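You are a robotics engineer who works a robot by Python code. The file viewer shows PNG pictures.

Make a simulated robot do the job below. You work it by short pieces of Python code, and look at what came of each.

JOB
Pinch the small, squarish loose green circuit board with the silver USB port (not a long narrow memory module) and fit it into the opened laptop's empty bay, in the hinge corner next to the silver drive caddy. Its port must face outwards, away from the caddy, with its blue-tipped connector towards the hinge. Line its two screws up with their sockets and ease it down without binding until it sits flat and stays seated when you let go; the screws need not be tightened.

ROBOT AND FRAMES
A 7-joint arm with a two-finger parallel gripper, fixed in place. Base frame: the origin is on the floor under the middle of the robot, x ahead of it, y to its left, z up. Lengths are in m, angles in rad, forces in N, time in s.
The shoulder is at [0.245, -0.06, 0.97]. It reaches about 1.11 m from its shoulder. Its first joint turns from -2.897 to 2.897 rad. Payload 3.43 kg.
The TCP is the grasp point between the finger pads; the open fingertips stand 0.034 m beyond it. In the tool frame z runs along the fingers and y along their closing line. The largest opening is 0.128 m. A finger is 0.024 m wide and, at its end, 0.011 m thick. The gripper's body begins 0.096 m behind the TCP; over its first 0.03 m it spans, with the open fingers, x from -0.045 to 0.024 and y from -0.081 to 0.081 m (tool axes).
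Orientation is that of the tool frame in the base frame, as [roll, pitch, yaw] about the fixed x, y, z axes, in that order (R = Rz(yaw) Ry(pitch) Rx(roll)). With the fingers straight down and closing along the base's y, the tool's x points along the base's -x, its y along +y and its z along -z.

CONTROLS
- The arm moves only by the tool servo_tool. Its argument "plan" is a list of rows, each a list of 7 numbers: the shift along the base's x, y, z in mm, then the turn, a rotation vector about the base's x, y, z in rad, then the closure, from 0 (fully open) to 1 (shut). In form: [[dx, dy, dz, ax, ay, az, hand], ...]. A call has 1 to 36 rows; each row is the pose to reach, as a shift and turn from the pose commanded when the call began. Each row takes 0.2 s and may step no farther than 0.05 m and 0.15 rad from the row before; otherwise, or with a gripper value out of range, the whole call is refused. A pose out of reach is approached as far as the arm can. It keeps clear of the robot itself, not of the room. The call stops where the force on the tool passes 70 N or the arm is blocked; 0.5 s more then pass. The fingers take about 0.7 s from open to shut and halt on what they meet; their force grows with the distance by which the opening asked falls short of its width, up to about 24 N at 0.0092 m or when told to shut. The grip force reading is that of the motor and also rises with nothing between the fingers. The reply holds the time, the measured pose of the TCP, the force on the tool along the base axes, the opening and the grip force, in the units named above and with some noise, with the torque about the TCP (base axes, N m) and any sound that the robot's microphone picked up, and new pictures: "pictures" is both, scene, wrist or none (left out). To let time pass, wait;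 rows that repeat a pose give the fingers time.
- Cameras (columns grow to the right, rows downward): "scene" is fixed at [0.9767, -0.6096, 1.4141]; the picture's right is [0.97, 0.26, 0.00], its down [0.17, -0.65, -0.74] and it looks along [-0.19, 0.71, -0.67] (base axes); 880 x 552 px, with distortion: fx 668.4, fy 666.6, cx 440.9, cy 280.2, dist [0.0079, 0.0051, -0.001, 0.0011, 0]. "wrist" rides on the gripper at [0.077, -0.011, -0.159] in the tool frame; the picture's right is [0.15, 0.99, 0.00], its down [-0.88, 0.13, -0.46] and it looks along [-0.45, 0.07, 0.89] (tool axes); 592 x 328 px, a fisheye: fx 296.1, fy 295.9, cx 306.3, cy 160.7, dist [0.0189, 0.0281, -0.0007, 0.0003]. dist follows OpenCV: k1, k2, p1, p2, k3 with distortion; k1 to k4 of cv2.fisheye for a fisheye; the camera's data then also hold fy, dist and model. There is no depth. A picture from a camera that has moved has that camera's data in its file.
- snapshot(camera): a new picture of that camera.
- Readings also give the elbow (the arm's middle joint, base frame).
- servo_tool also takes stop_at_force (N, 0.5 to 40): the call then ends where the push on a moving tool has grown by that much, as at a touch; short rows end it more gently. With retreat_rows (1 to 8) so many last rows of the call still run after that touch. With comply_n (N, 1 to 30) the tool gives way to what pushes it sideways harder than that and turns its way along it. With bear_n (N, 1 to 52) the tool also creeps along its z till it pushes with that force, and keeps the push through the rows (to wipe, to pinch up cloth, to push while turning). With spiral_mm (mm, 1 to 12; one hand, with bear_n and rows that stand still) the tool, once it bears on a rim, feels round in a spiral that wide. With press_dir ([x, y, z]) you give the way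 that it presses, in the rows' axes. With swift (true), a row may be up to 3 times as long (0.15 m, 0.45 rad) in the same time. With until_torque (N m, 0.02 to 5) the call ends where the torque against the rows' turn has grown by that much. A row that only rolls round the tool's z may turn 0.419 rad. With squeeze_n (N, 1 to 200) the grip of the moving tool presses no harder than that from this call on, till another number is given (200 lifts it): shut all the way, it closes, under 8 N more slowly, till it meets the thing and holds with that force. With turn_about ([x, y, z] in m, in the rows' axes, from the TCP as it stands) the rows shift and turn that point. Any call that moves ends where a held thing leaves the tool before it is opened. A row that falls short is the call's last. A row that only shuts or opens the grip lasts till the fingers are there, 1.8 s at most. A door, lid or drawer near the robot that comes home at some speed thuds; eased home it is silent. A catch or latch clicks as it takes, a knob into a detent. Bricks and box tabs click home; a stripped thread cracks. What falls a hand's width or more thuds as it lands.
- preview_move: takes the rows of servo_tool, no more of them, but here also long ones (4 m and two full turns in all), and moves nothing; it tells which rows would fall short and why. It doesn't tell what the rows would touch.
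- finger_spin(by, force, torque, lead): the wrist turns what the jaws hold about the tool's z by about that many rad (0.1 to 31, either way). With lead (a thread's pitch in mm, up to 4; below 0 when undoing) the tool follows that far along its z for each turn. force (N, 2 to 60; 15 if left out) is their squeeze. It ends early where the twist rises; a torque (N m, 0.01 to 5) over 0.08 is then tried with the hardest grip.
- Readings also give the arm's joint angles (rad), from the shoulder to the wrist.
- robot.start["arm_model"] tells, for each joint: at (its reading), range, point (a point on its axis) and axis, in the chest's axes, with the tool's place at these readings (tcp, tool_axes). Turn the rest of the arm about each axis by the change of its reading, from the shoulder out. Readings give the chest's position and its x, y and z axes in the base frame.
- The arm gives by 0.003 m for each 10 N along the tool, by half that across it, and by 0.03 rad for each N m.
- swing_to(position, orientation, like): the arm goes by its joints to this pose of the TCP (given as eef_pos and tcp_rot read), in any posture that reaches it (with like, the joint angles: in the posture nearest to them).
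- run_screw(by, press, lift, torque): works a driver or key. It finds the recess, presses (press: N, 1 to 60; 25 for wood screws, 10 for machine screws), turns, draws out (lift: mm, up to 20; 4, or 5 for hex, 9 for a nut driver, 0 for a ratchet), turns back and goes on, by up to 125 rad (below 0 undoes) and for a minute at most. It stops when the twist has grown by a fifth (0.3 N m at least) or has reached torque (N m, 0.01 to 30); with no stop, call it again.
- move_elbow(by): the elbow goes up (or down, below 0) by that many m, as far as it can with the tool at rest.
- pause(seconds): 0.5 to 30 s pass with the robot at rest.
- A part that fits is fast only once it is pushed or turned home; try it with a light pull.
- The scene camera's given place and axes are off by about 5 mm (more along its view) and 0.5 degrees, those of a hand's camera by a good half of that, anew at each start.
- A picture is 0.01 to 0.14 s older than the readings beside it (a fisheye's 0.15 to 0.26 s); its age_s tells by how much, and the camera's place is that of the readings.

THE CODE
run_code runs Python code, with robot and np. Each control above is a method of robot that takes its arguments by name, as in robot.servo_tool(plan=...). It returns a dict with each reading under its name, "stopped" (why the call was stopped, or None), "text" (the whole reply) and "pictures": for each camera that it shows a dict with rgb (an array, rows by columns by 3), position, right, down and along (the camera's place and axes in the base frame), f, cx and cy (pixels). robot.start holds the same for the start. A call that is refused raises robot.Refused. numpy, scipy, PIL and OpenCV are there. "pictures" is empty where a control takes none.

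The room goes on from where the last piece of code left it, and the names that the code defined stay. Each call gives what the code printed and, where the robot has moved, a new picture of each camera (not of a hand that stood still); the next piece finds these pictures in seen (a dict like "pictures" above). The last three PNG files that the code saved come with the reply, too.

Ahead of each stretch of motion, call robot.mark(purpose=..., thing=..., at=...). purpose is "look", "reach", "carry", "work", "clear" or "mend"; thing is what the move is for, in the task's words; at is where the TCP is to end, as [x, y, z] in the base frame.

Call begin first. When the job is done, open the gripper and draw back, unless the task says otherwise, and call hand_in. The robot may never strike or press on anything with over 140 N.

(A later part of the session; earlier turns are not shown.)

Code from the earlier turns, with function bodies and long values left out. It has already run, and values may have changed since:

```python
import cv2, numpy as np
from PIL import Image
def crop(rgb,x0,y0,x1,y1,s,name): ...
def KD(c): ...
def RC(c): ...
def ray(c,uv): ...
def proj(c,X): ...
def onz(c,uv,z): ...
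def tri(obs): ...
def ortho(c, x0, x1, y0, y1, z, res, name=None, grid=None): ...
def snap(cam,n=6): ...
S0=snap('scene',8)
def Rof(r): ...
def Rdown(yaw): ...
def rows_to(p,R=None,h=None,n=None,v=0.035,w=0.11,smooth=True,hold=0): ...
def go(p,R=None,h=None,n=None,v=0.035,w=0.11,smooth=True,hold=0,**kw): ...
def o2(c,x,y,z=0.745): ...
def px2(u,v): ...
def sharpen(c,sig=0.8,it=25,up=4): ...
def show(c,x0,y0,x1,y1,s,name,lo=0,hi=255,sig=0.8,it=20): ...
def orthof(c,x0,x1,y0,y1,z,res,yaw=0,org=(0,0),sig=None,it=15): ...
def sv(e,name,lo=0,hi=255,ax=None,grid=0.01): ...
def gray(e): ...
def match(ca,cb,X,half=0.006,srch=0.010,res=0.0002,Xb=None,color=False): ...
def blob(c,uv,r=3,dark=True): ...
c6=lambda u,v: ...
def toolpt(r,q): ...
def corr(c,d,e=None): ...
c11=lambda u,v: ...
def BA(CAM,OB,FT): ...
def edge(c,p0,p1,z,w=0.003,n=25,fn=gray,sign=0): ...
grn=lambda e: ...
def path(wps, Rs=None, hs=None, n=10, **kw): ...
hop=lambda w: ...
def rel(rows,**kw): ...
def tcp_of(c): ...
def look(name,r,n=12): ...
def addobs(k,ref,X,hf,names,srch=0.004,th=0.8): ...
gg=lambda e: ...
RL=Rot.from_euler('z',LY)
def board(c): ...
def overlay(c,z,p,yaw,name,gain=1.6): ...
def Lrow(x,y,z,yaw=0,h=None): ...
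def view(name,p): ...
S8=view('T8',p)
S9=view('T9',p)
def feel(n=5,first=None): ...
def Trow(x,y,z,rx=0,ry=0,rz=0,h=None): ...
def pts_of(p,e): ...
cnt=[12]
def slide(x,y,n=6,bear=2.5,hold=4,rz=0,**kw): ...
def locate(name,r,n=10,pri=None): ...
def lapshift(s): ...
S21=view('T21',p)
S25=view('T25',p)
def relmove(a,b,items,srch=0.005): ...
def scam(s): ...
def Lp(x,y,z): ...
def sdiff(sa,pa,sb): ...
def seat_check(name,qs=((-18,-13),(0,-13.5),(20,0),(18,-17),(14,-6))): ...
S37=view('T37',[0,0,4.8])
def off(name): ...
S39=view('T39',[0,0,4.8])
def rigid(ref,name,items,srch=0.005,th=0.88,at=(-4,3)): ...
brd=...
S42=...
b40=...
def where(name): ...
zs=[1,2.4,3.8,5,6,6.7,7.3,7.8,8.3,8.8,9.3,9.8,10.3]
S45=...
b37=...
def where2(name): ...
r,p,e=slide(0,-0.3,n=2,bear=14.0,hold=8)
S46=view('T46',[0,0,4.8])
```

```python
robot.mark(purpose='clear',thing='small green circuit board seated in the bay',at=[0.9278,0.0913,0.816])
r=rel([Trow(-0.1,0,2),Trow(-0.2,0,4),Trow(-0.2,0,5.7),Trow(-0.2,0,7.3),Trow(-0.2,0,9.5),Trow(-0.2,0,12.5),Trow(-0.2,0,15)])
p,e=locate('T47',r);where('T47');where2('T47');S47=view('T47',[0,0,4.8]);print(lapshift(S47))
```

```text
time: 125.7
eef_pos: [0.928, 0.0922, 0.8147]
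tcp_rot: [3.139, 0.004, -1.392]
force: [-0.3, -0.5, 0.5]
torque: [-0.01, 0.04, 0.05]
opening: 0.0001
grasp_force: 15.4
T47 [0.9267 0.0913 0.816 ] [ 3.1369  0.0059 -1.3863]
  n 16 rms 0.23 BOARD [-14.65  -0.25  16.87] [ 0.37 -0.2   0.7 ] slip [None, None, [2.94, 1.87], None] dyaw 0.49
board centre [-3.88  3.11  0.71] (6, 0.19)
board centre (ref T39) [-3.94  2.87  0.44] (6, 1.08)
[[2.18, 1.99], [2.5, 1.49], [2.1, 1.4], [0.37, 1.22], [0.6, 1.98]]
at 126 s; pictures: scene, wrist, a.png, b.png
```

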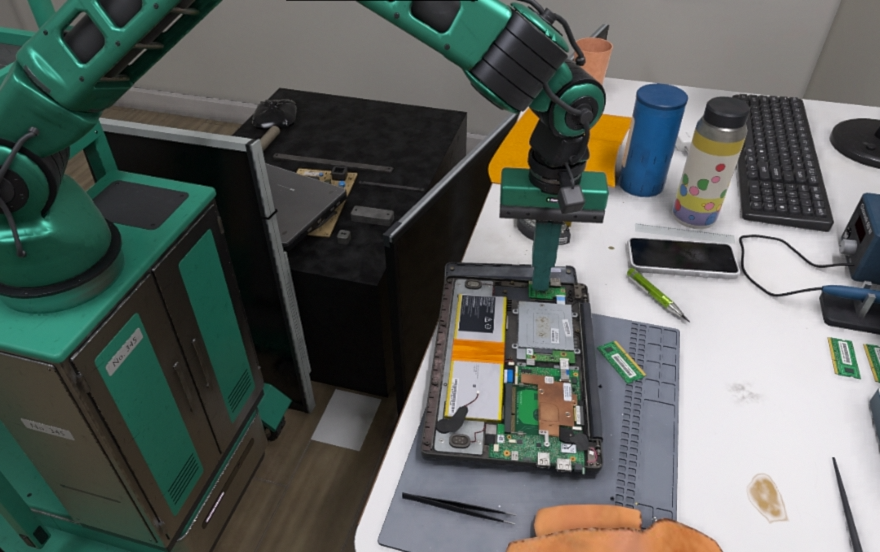

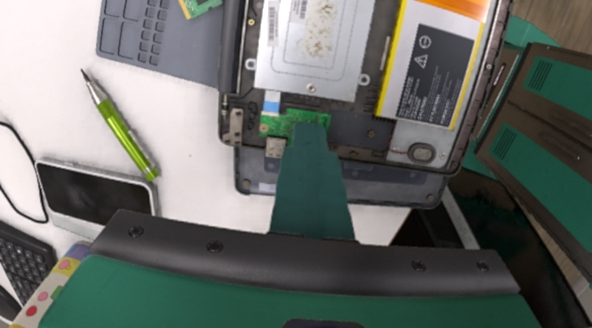

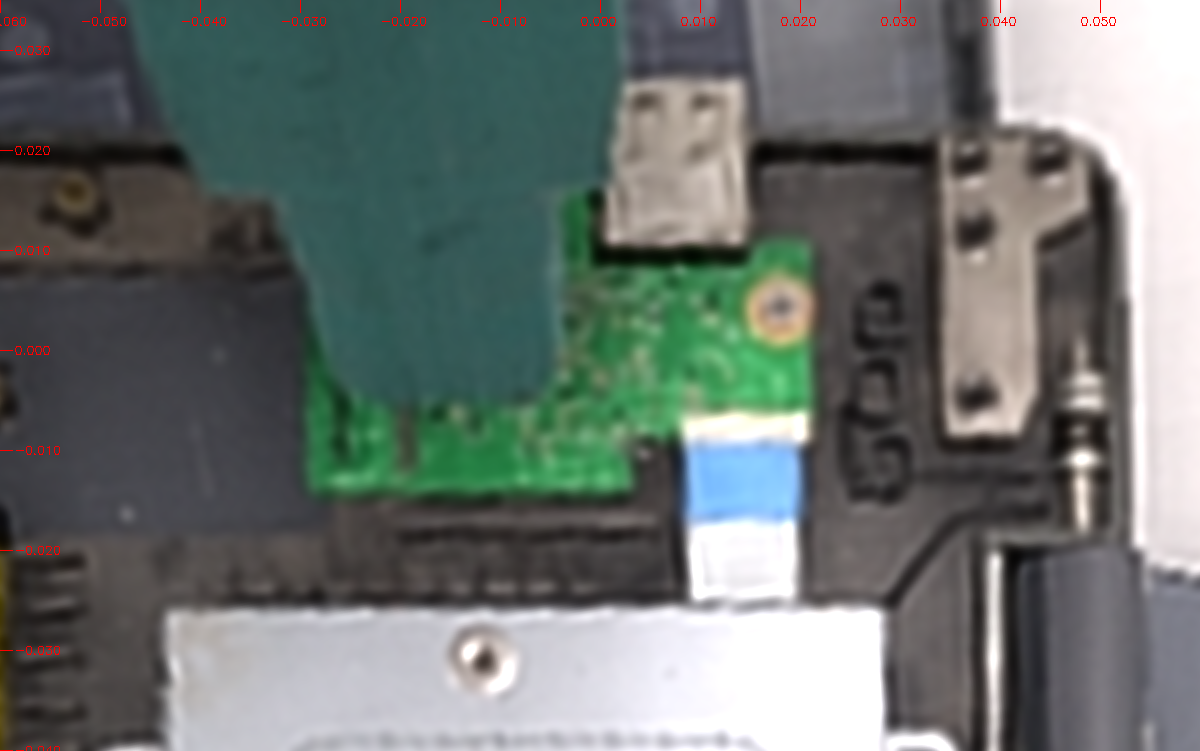

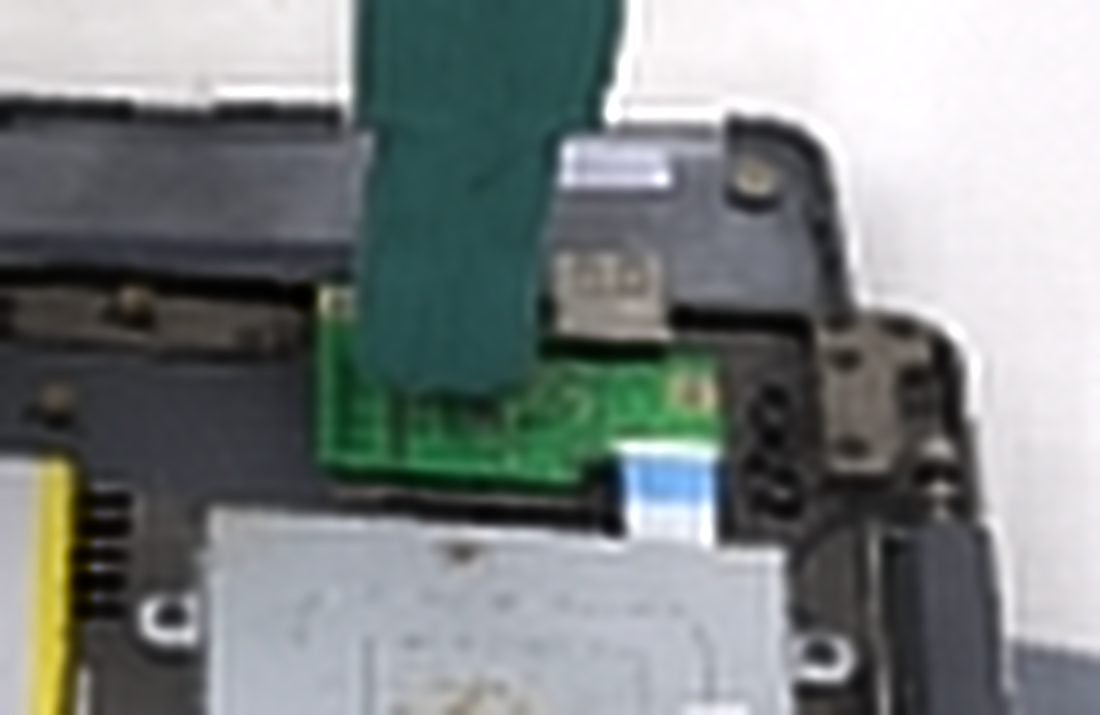

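```python
r=robot.pause(seconds=2.0);print([l for l in r['text'].split('\n') if 'heard' in l])
p,e=locate('T48',r,20);o=where('T48');where2('T48');S48=snap('scene',8)
b32=[(Lp(q[0]-3.8,q[1]+3.05,z),hf) for q,z,hf in(((19,0.6),4.8,.004),((17,-15),5.8,.005),((11,-5),4.8,.004),((14,9),8.4,.0035),((-21,-14.5),4.8,.0035),((4,-14.5),4.8,.0035),((-9,-14.5),4.8,.0035))]
for n in('T35','T37','T39','T45','T46','T47','T48'):print(n,rigid('T32',n,b32,srch=0.003,th=0.75))
def sdiff2(sa,pa,sb):
    a,b=scam(sa),scam(sb);o=[]
    for X,hf in [(Lp(pa[0]+q[0],pa[1]+q[1],pa[2]),h_) for q,h_ in(((-14,-14),.005),((2,-14),.005),((13,10),.005),((16,-15),.005),((15,-2),.005))]+[(Lp(*q),h_) for q,h_ in(((-12,-36,7),.007),((-45,-28,7),.006),((-62,-18,7),.007),((-8,-65,7),.012),((33,-42,5),.006),((44,-8,6),.006))]:
        Y,s=match(a,b,X,hf,0.005);o.append(RL.inv().apply(Y-X)[:2]*1000 if Y is not None else [np.nan]*2)
    o=np.array(o);d=np.nanmedian(o[:5],0)-np.nanmedian(o[5:],0);return round(pa[0]+d[0],2),round(pa[1]+1.08*pa[2]+d[1],2)
for nm,sb in(('P2',S37),('P2',S39),('free',S42),('S45',S45),('S46',S46),('now',S48)):
    print(nm,np.array([sdiff2(s,pa,sb) for s,pa in((S25,(-3.91,3.25,5.68)),(S21,(-5.49,2.1,5.33)),(S9,(-2.62,1.61,8.23)),(S8,(-2.96,.73,8.4)))]).T)
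```

```text
[]
T48 [0.9262 0.0916 0.816 ] [ 3.1365  0.0057 -1.3862]
  n 16 rms 0.14 BOARD [-15.32   0.22  16.84] [ 0.38 -0.21  0.69] slip [None, None, [3.65, 1.63], None] dyaw 0.48
board centre [-4.    3.33  0.78] (5, 0.15)
board centre (ref T39) [-4.08  3.09  0.49] (6, 1.16)
T35 (array([-2.03, -0.2 ,  0.55]), 7, 0.19)
T37 (array([-1.77, -0.3 , -0.04]), 5, 0.27)
T39 (array([-1.58, -0.33, -0.25]), 5, 0.26)
T45 (array([ 0.08, -0.17,  0.11]), 5, 0.38)
T46 (array([ 0.15, -0.19, -0.08]), 5, 0.43)
T47 (array([-0.29, -0.06,  0.09]), 5, 0.39)
T48 (array([-0.32,  0.13,  0.24]), 5, 0.2)
P2 [[-5.41 -5.63 -5.93 -5.63]
 [ 7.67  7.5   7.58  7.69]]
P2 [[-4.91 -5.38 -5.58 -5.18]
 [ 7.66  7.29  7.55  7.67]]
code69:10: RuntimeWarning: All-NaN slice encountered
  o=np.array(o);d=np.nanmedian(o[:5],0)-np.nanmedian(o[5:],0);return round(pa[0]+d[0],2),round(pa[1]+1.08*pa[2]+d[1],2)
free [[  nan -5.79   nan -1.39]
 [  nan  7.02   nan  6.99]]
S45 [[-2.99 -3.48 -3.88 -3.9 ]
 [ 7.97  7.82  7.96  8.14]]
S46 [[-3.   -3.44 -3.84 -3.54]
 [ 7.81  7.82  7.94  7.96]]
now [[-3.55 -3.74 -4.06 -4.2 ]
 [ 7.82  7.91  7.93  8.2 ]]
at 128 s; pictures: scene, wrist
```

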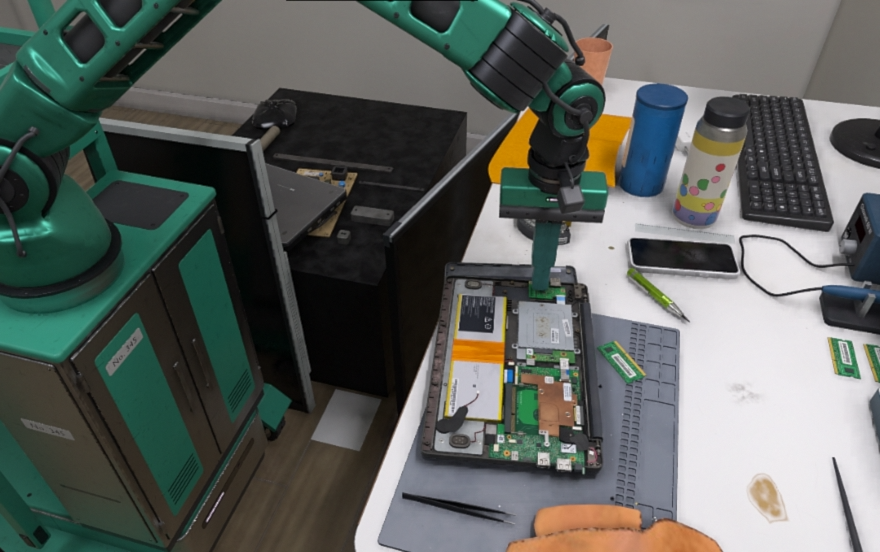

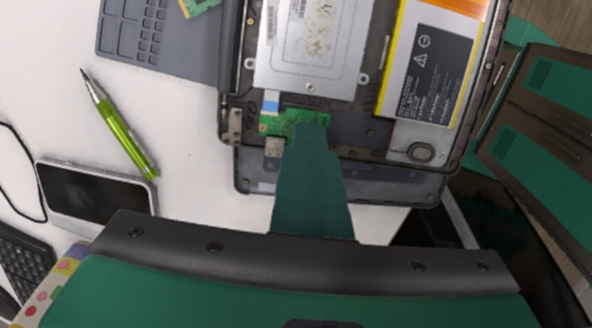

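```python
robot.mark(purpose='work',thing='check that the board\'s screws hold in their sockets',at=[0.9262,0.0915,0.807])
zs=[1,2.4,3.8,5,6,6.7,7.3,7.8,8.3,8.8,9.3,9.8,10.3]
r=rel([Trow(1.2*min(1,z/4),0,-z) for z in zs],stop_at_force=3.0)
p,e=locate('T49',r);where2('T49');cnt[0]=49
if r['stopped']:
    r,p,e=slide(-2.6,-0.3,n=7,bear=3.0,hold=4)
    where2('T50');S50=view('T50',[0,0,4.8]);print(lapshift(S50))
```

```text
time: 130.7
eef_pos: [0.9284, 0.0936, 0.807]
tcp_rot: [3.136, 0.005, -1.389]
force: [-0.5, 0.3, 2.3]
torque: [-0.01, -0.01, -0.01]
opening: 0.0001
grasp_force: 15.7
stopped in row 13: the force on the tool changed by as much as was asked; the commanded pose now lies on the row's line, as far along as the tool got
T49 [0.9289 0.0922 0.8081] [ 3.1375  0.0047 -1.3876]
  n 16 rms 0.2 BOARD [-13.81   0.05   8.26] [ 0.29 -0.23  0.67] slip [None, [3.77, 2.22], [3.43, -0.86], None] dyaw 0.54
board centre (ref T39) [-4.09  2.91  0.86] (6, 0.22)
time: 133.1
eef_pos: [0.9263, 0.0924, 0.8074]
tcp_rot: [-3.141, 0.002, -1.389]
force: [1.8, 1.1, 3.6]
mean force: [2.15, 0.62, 3.34]
torque: [-0.01, -0.1, 0.0]
opening: 0.0001
grasp_force: 15.1
  F_L [2.23 0.23 3.34] T_L [-0.028 -0.097  0.   ]
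T50 [0.9262 0.091  0.8068] [ 3.1403  0.0077 -1.3878]
  n 16 rms 0.18 BOARD [-15.1   -0.03   8.35] [ 0.36 -0.42  0.72] slip [None, None, None, None] dyaw 0.6
  Atip [-37.34  13.12   3.88] Btip [7.02 0.88 4.12] fing+ [20.88  3.44  6.13] fing- [-51.12   2.54   5.61]
board centre (ref T39) [-4.12  2.98  0.78] (6, 0.17)
[[2.08, 2.05], [2.28, 1.41], [1.86, 1.29], [0.34, 1.19], [0.57, 1.89]]
at 133 s; pictures: scene, wrist, a.png, b.png
```

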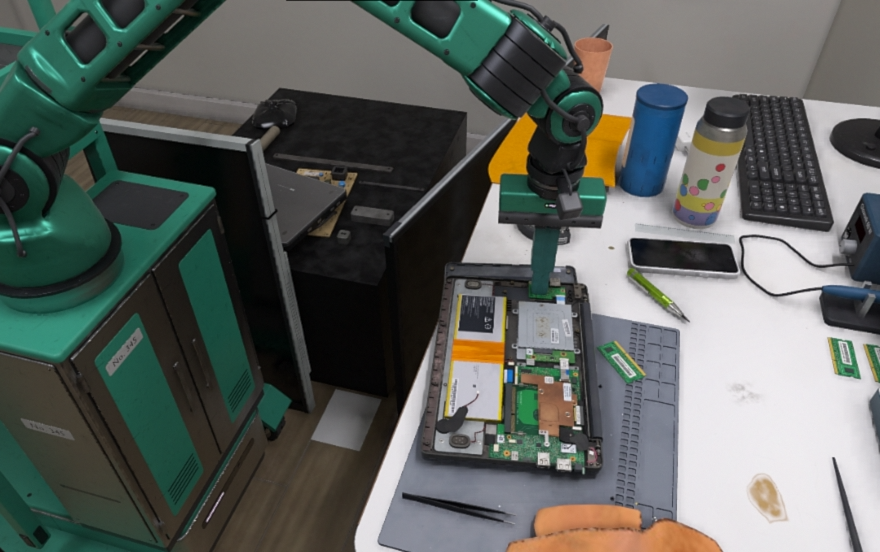

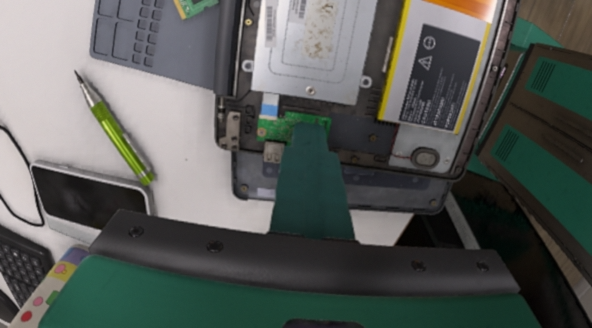

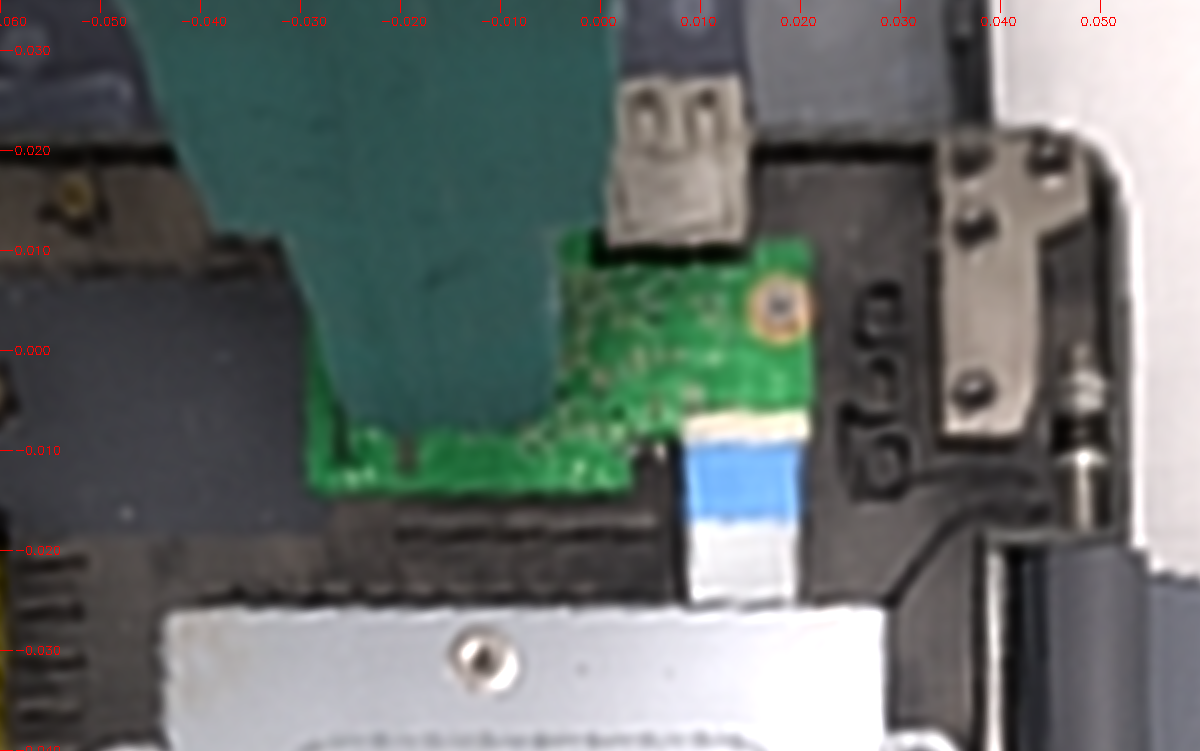

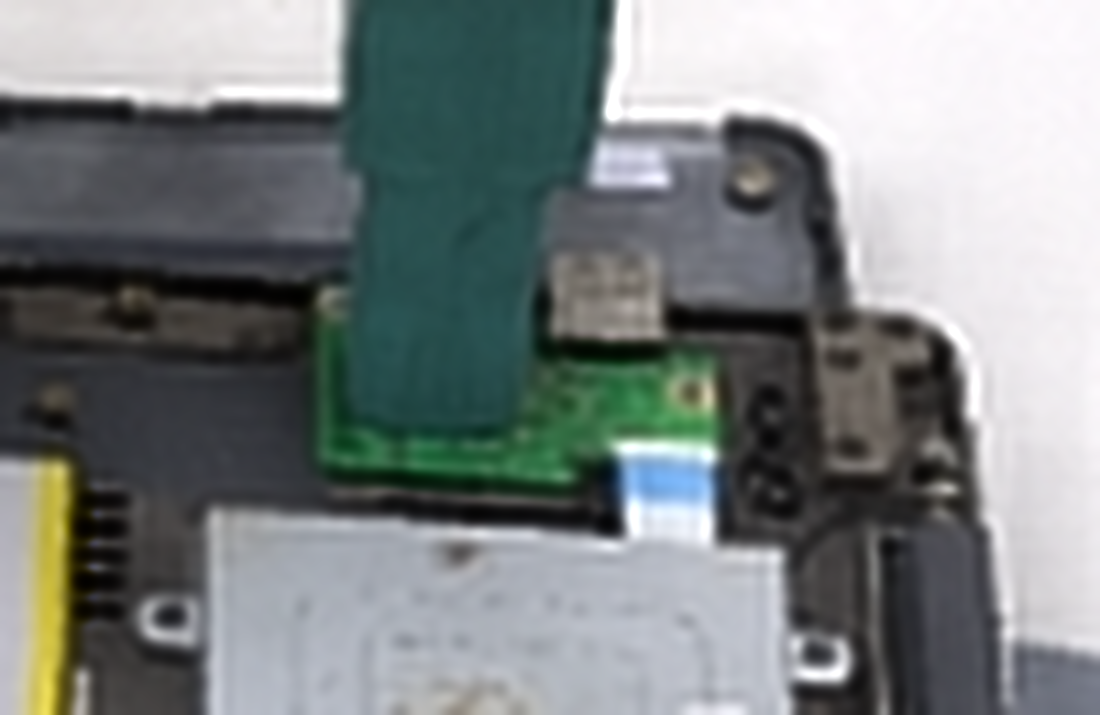

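```python
robot.mark(purpose='clear',thing='small green circuit board seated in the bay',at=[0.933,0.0935,0.895])
r=rel([Trow(0.6,0,0.8),Trow(1.0,0,2.2),Trow(1.0,0,5),Trow(1.0,0,11),Trow(1.5,0,22),Trow(2.8,0,38,h=0.7),Trow(4.3,0,56,h=0.35),Trow(5.8,0,72,h=0),Trow(6.7,0,83,h=0),Trow(7,0,88,h=0)])
p,e=locate('T51',r,24);print('offset from seat',rigid('T32','T51',brd,srch=0.003,th=0.7));S51=view('T51',[0,0,4.8]);print(lapshift(S51))
print(np.array([sdiff(s,pa,S51) for s,pa in((S25,(-3.91,3.25,5.68)),(S21,(-5.49,2.1,5.33)),(S9,(-2.62,1.61,8.23)),(S8,(-2.96,.73,8.4)))]).T)
d=np.abs(S51['rgbf']-S0['rgbf']).mean(2);Image.fromarray(np.clip(d*4,0,255).astype(np.uint8)).save('c.png')
```

```text
time: 136.2
eef_pos: [0.9326, 0.0923, 0.8953]
tcp_rot: [3.135, 0.005, -1.39]
force: [0.3, 0.3, -0.4]
torque: [-0.03, 0.01, -0.03]
opening: 0.1281
grasp_force: 0.2
T51 [0.9308 0.0934 0.8951] [ 3.1374  0.0083 -1.3893]
  n 15 rms 0.17 BOARD [-9.18 -0.32 94.73] [0.25 0.06 0.56] slip [None, [2.37, 1.78], None, None] dyaw 0.53
offset from seat (array([-0.31, -0.22,  0.77]), 7, 0.27)
[[2.02, 2.05], [2.17, 1.57], [1.87, 1.34], [0.34, 1.19], [0.57, 1.88]]
[[-3.8172 -3.944  -4.1269 -4.1781]
 [ 8.0047  8.1237  8.1854  7.9915]]
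at 136 s; pictures: scene, wrist, a.png, b.png, c.png
```

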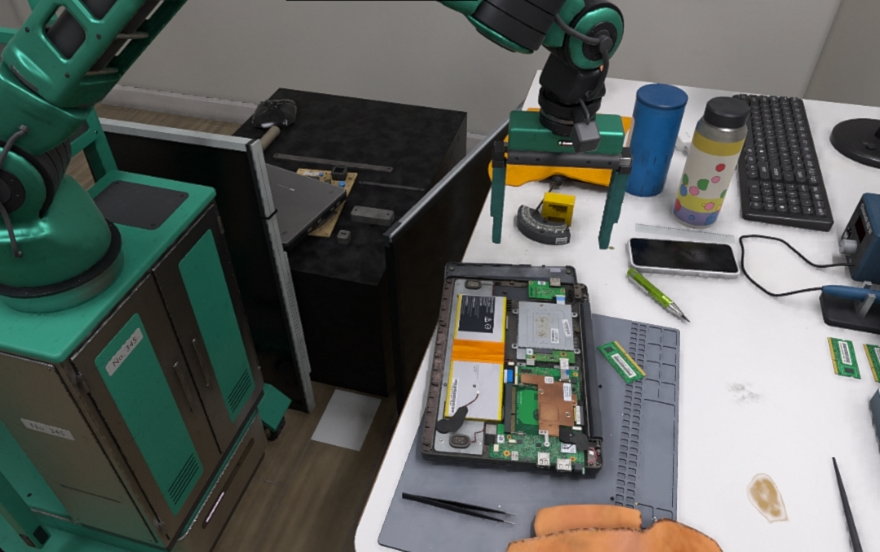

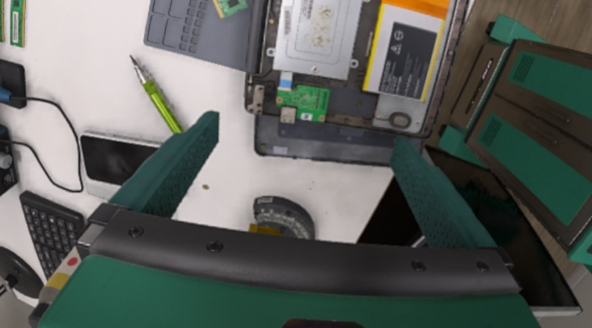

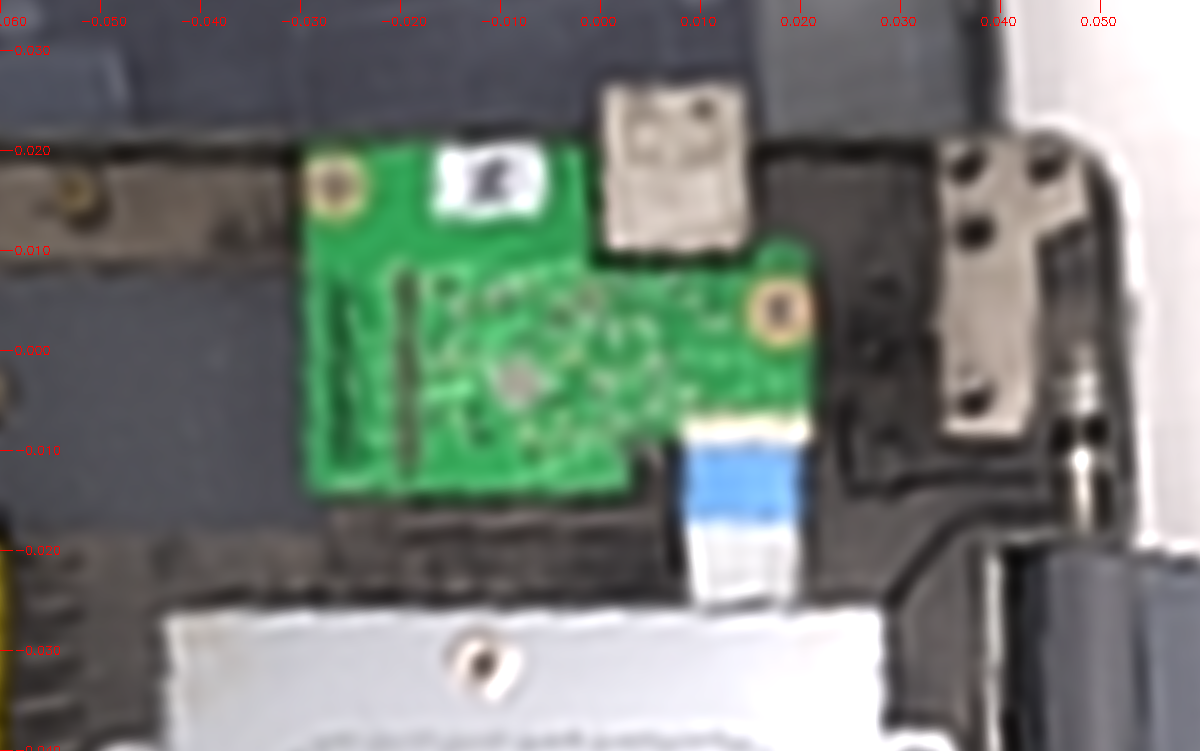

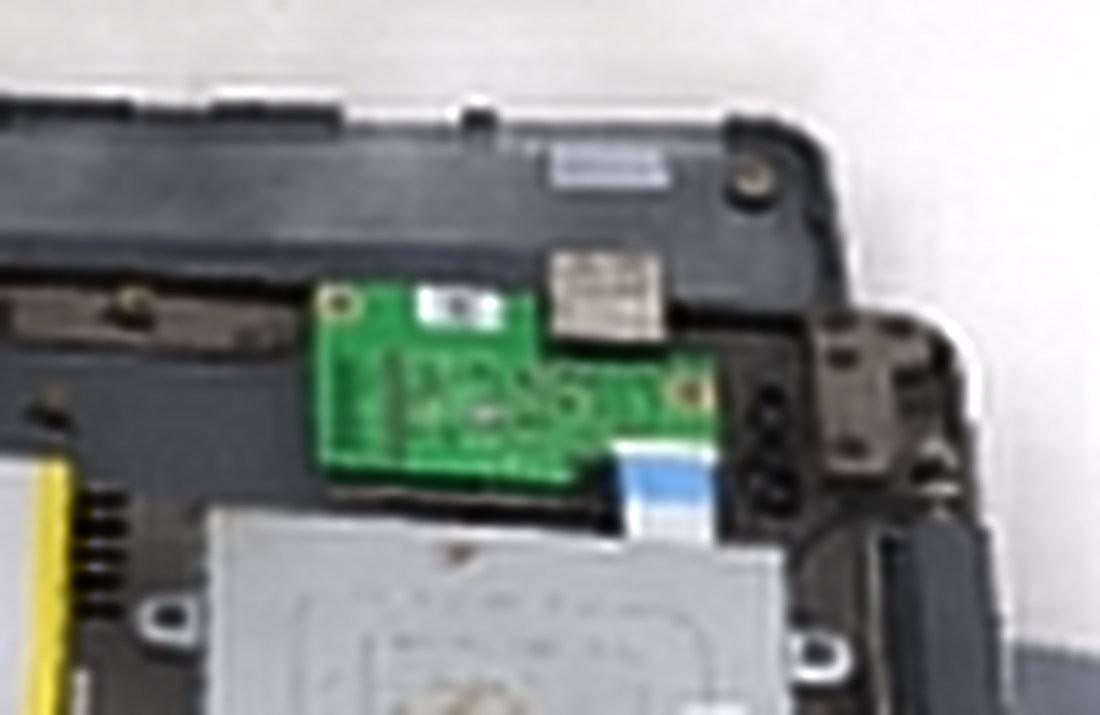

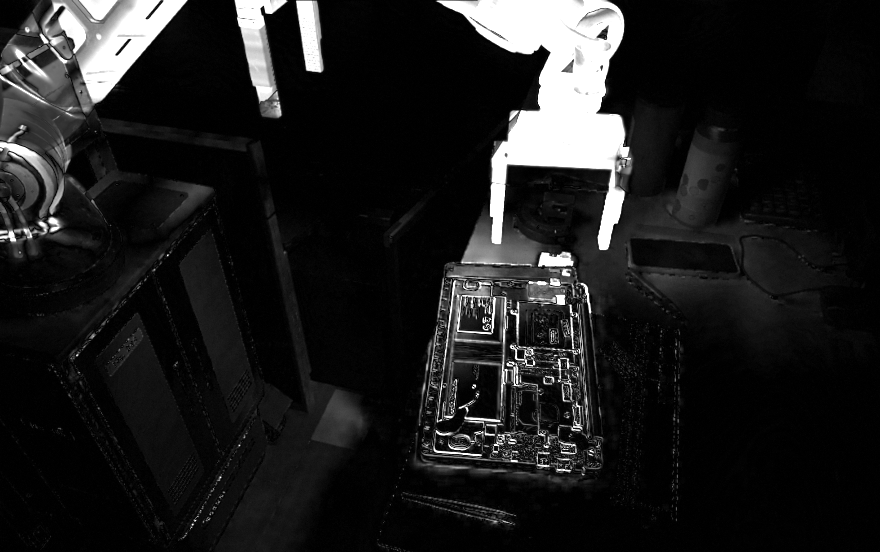

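Request:
hand_in()

```text
Handed in.
```

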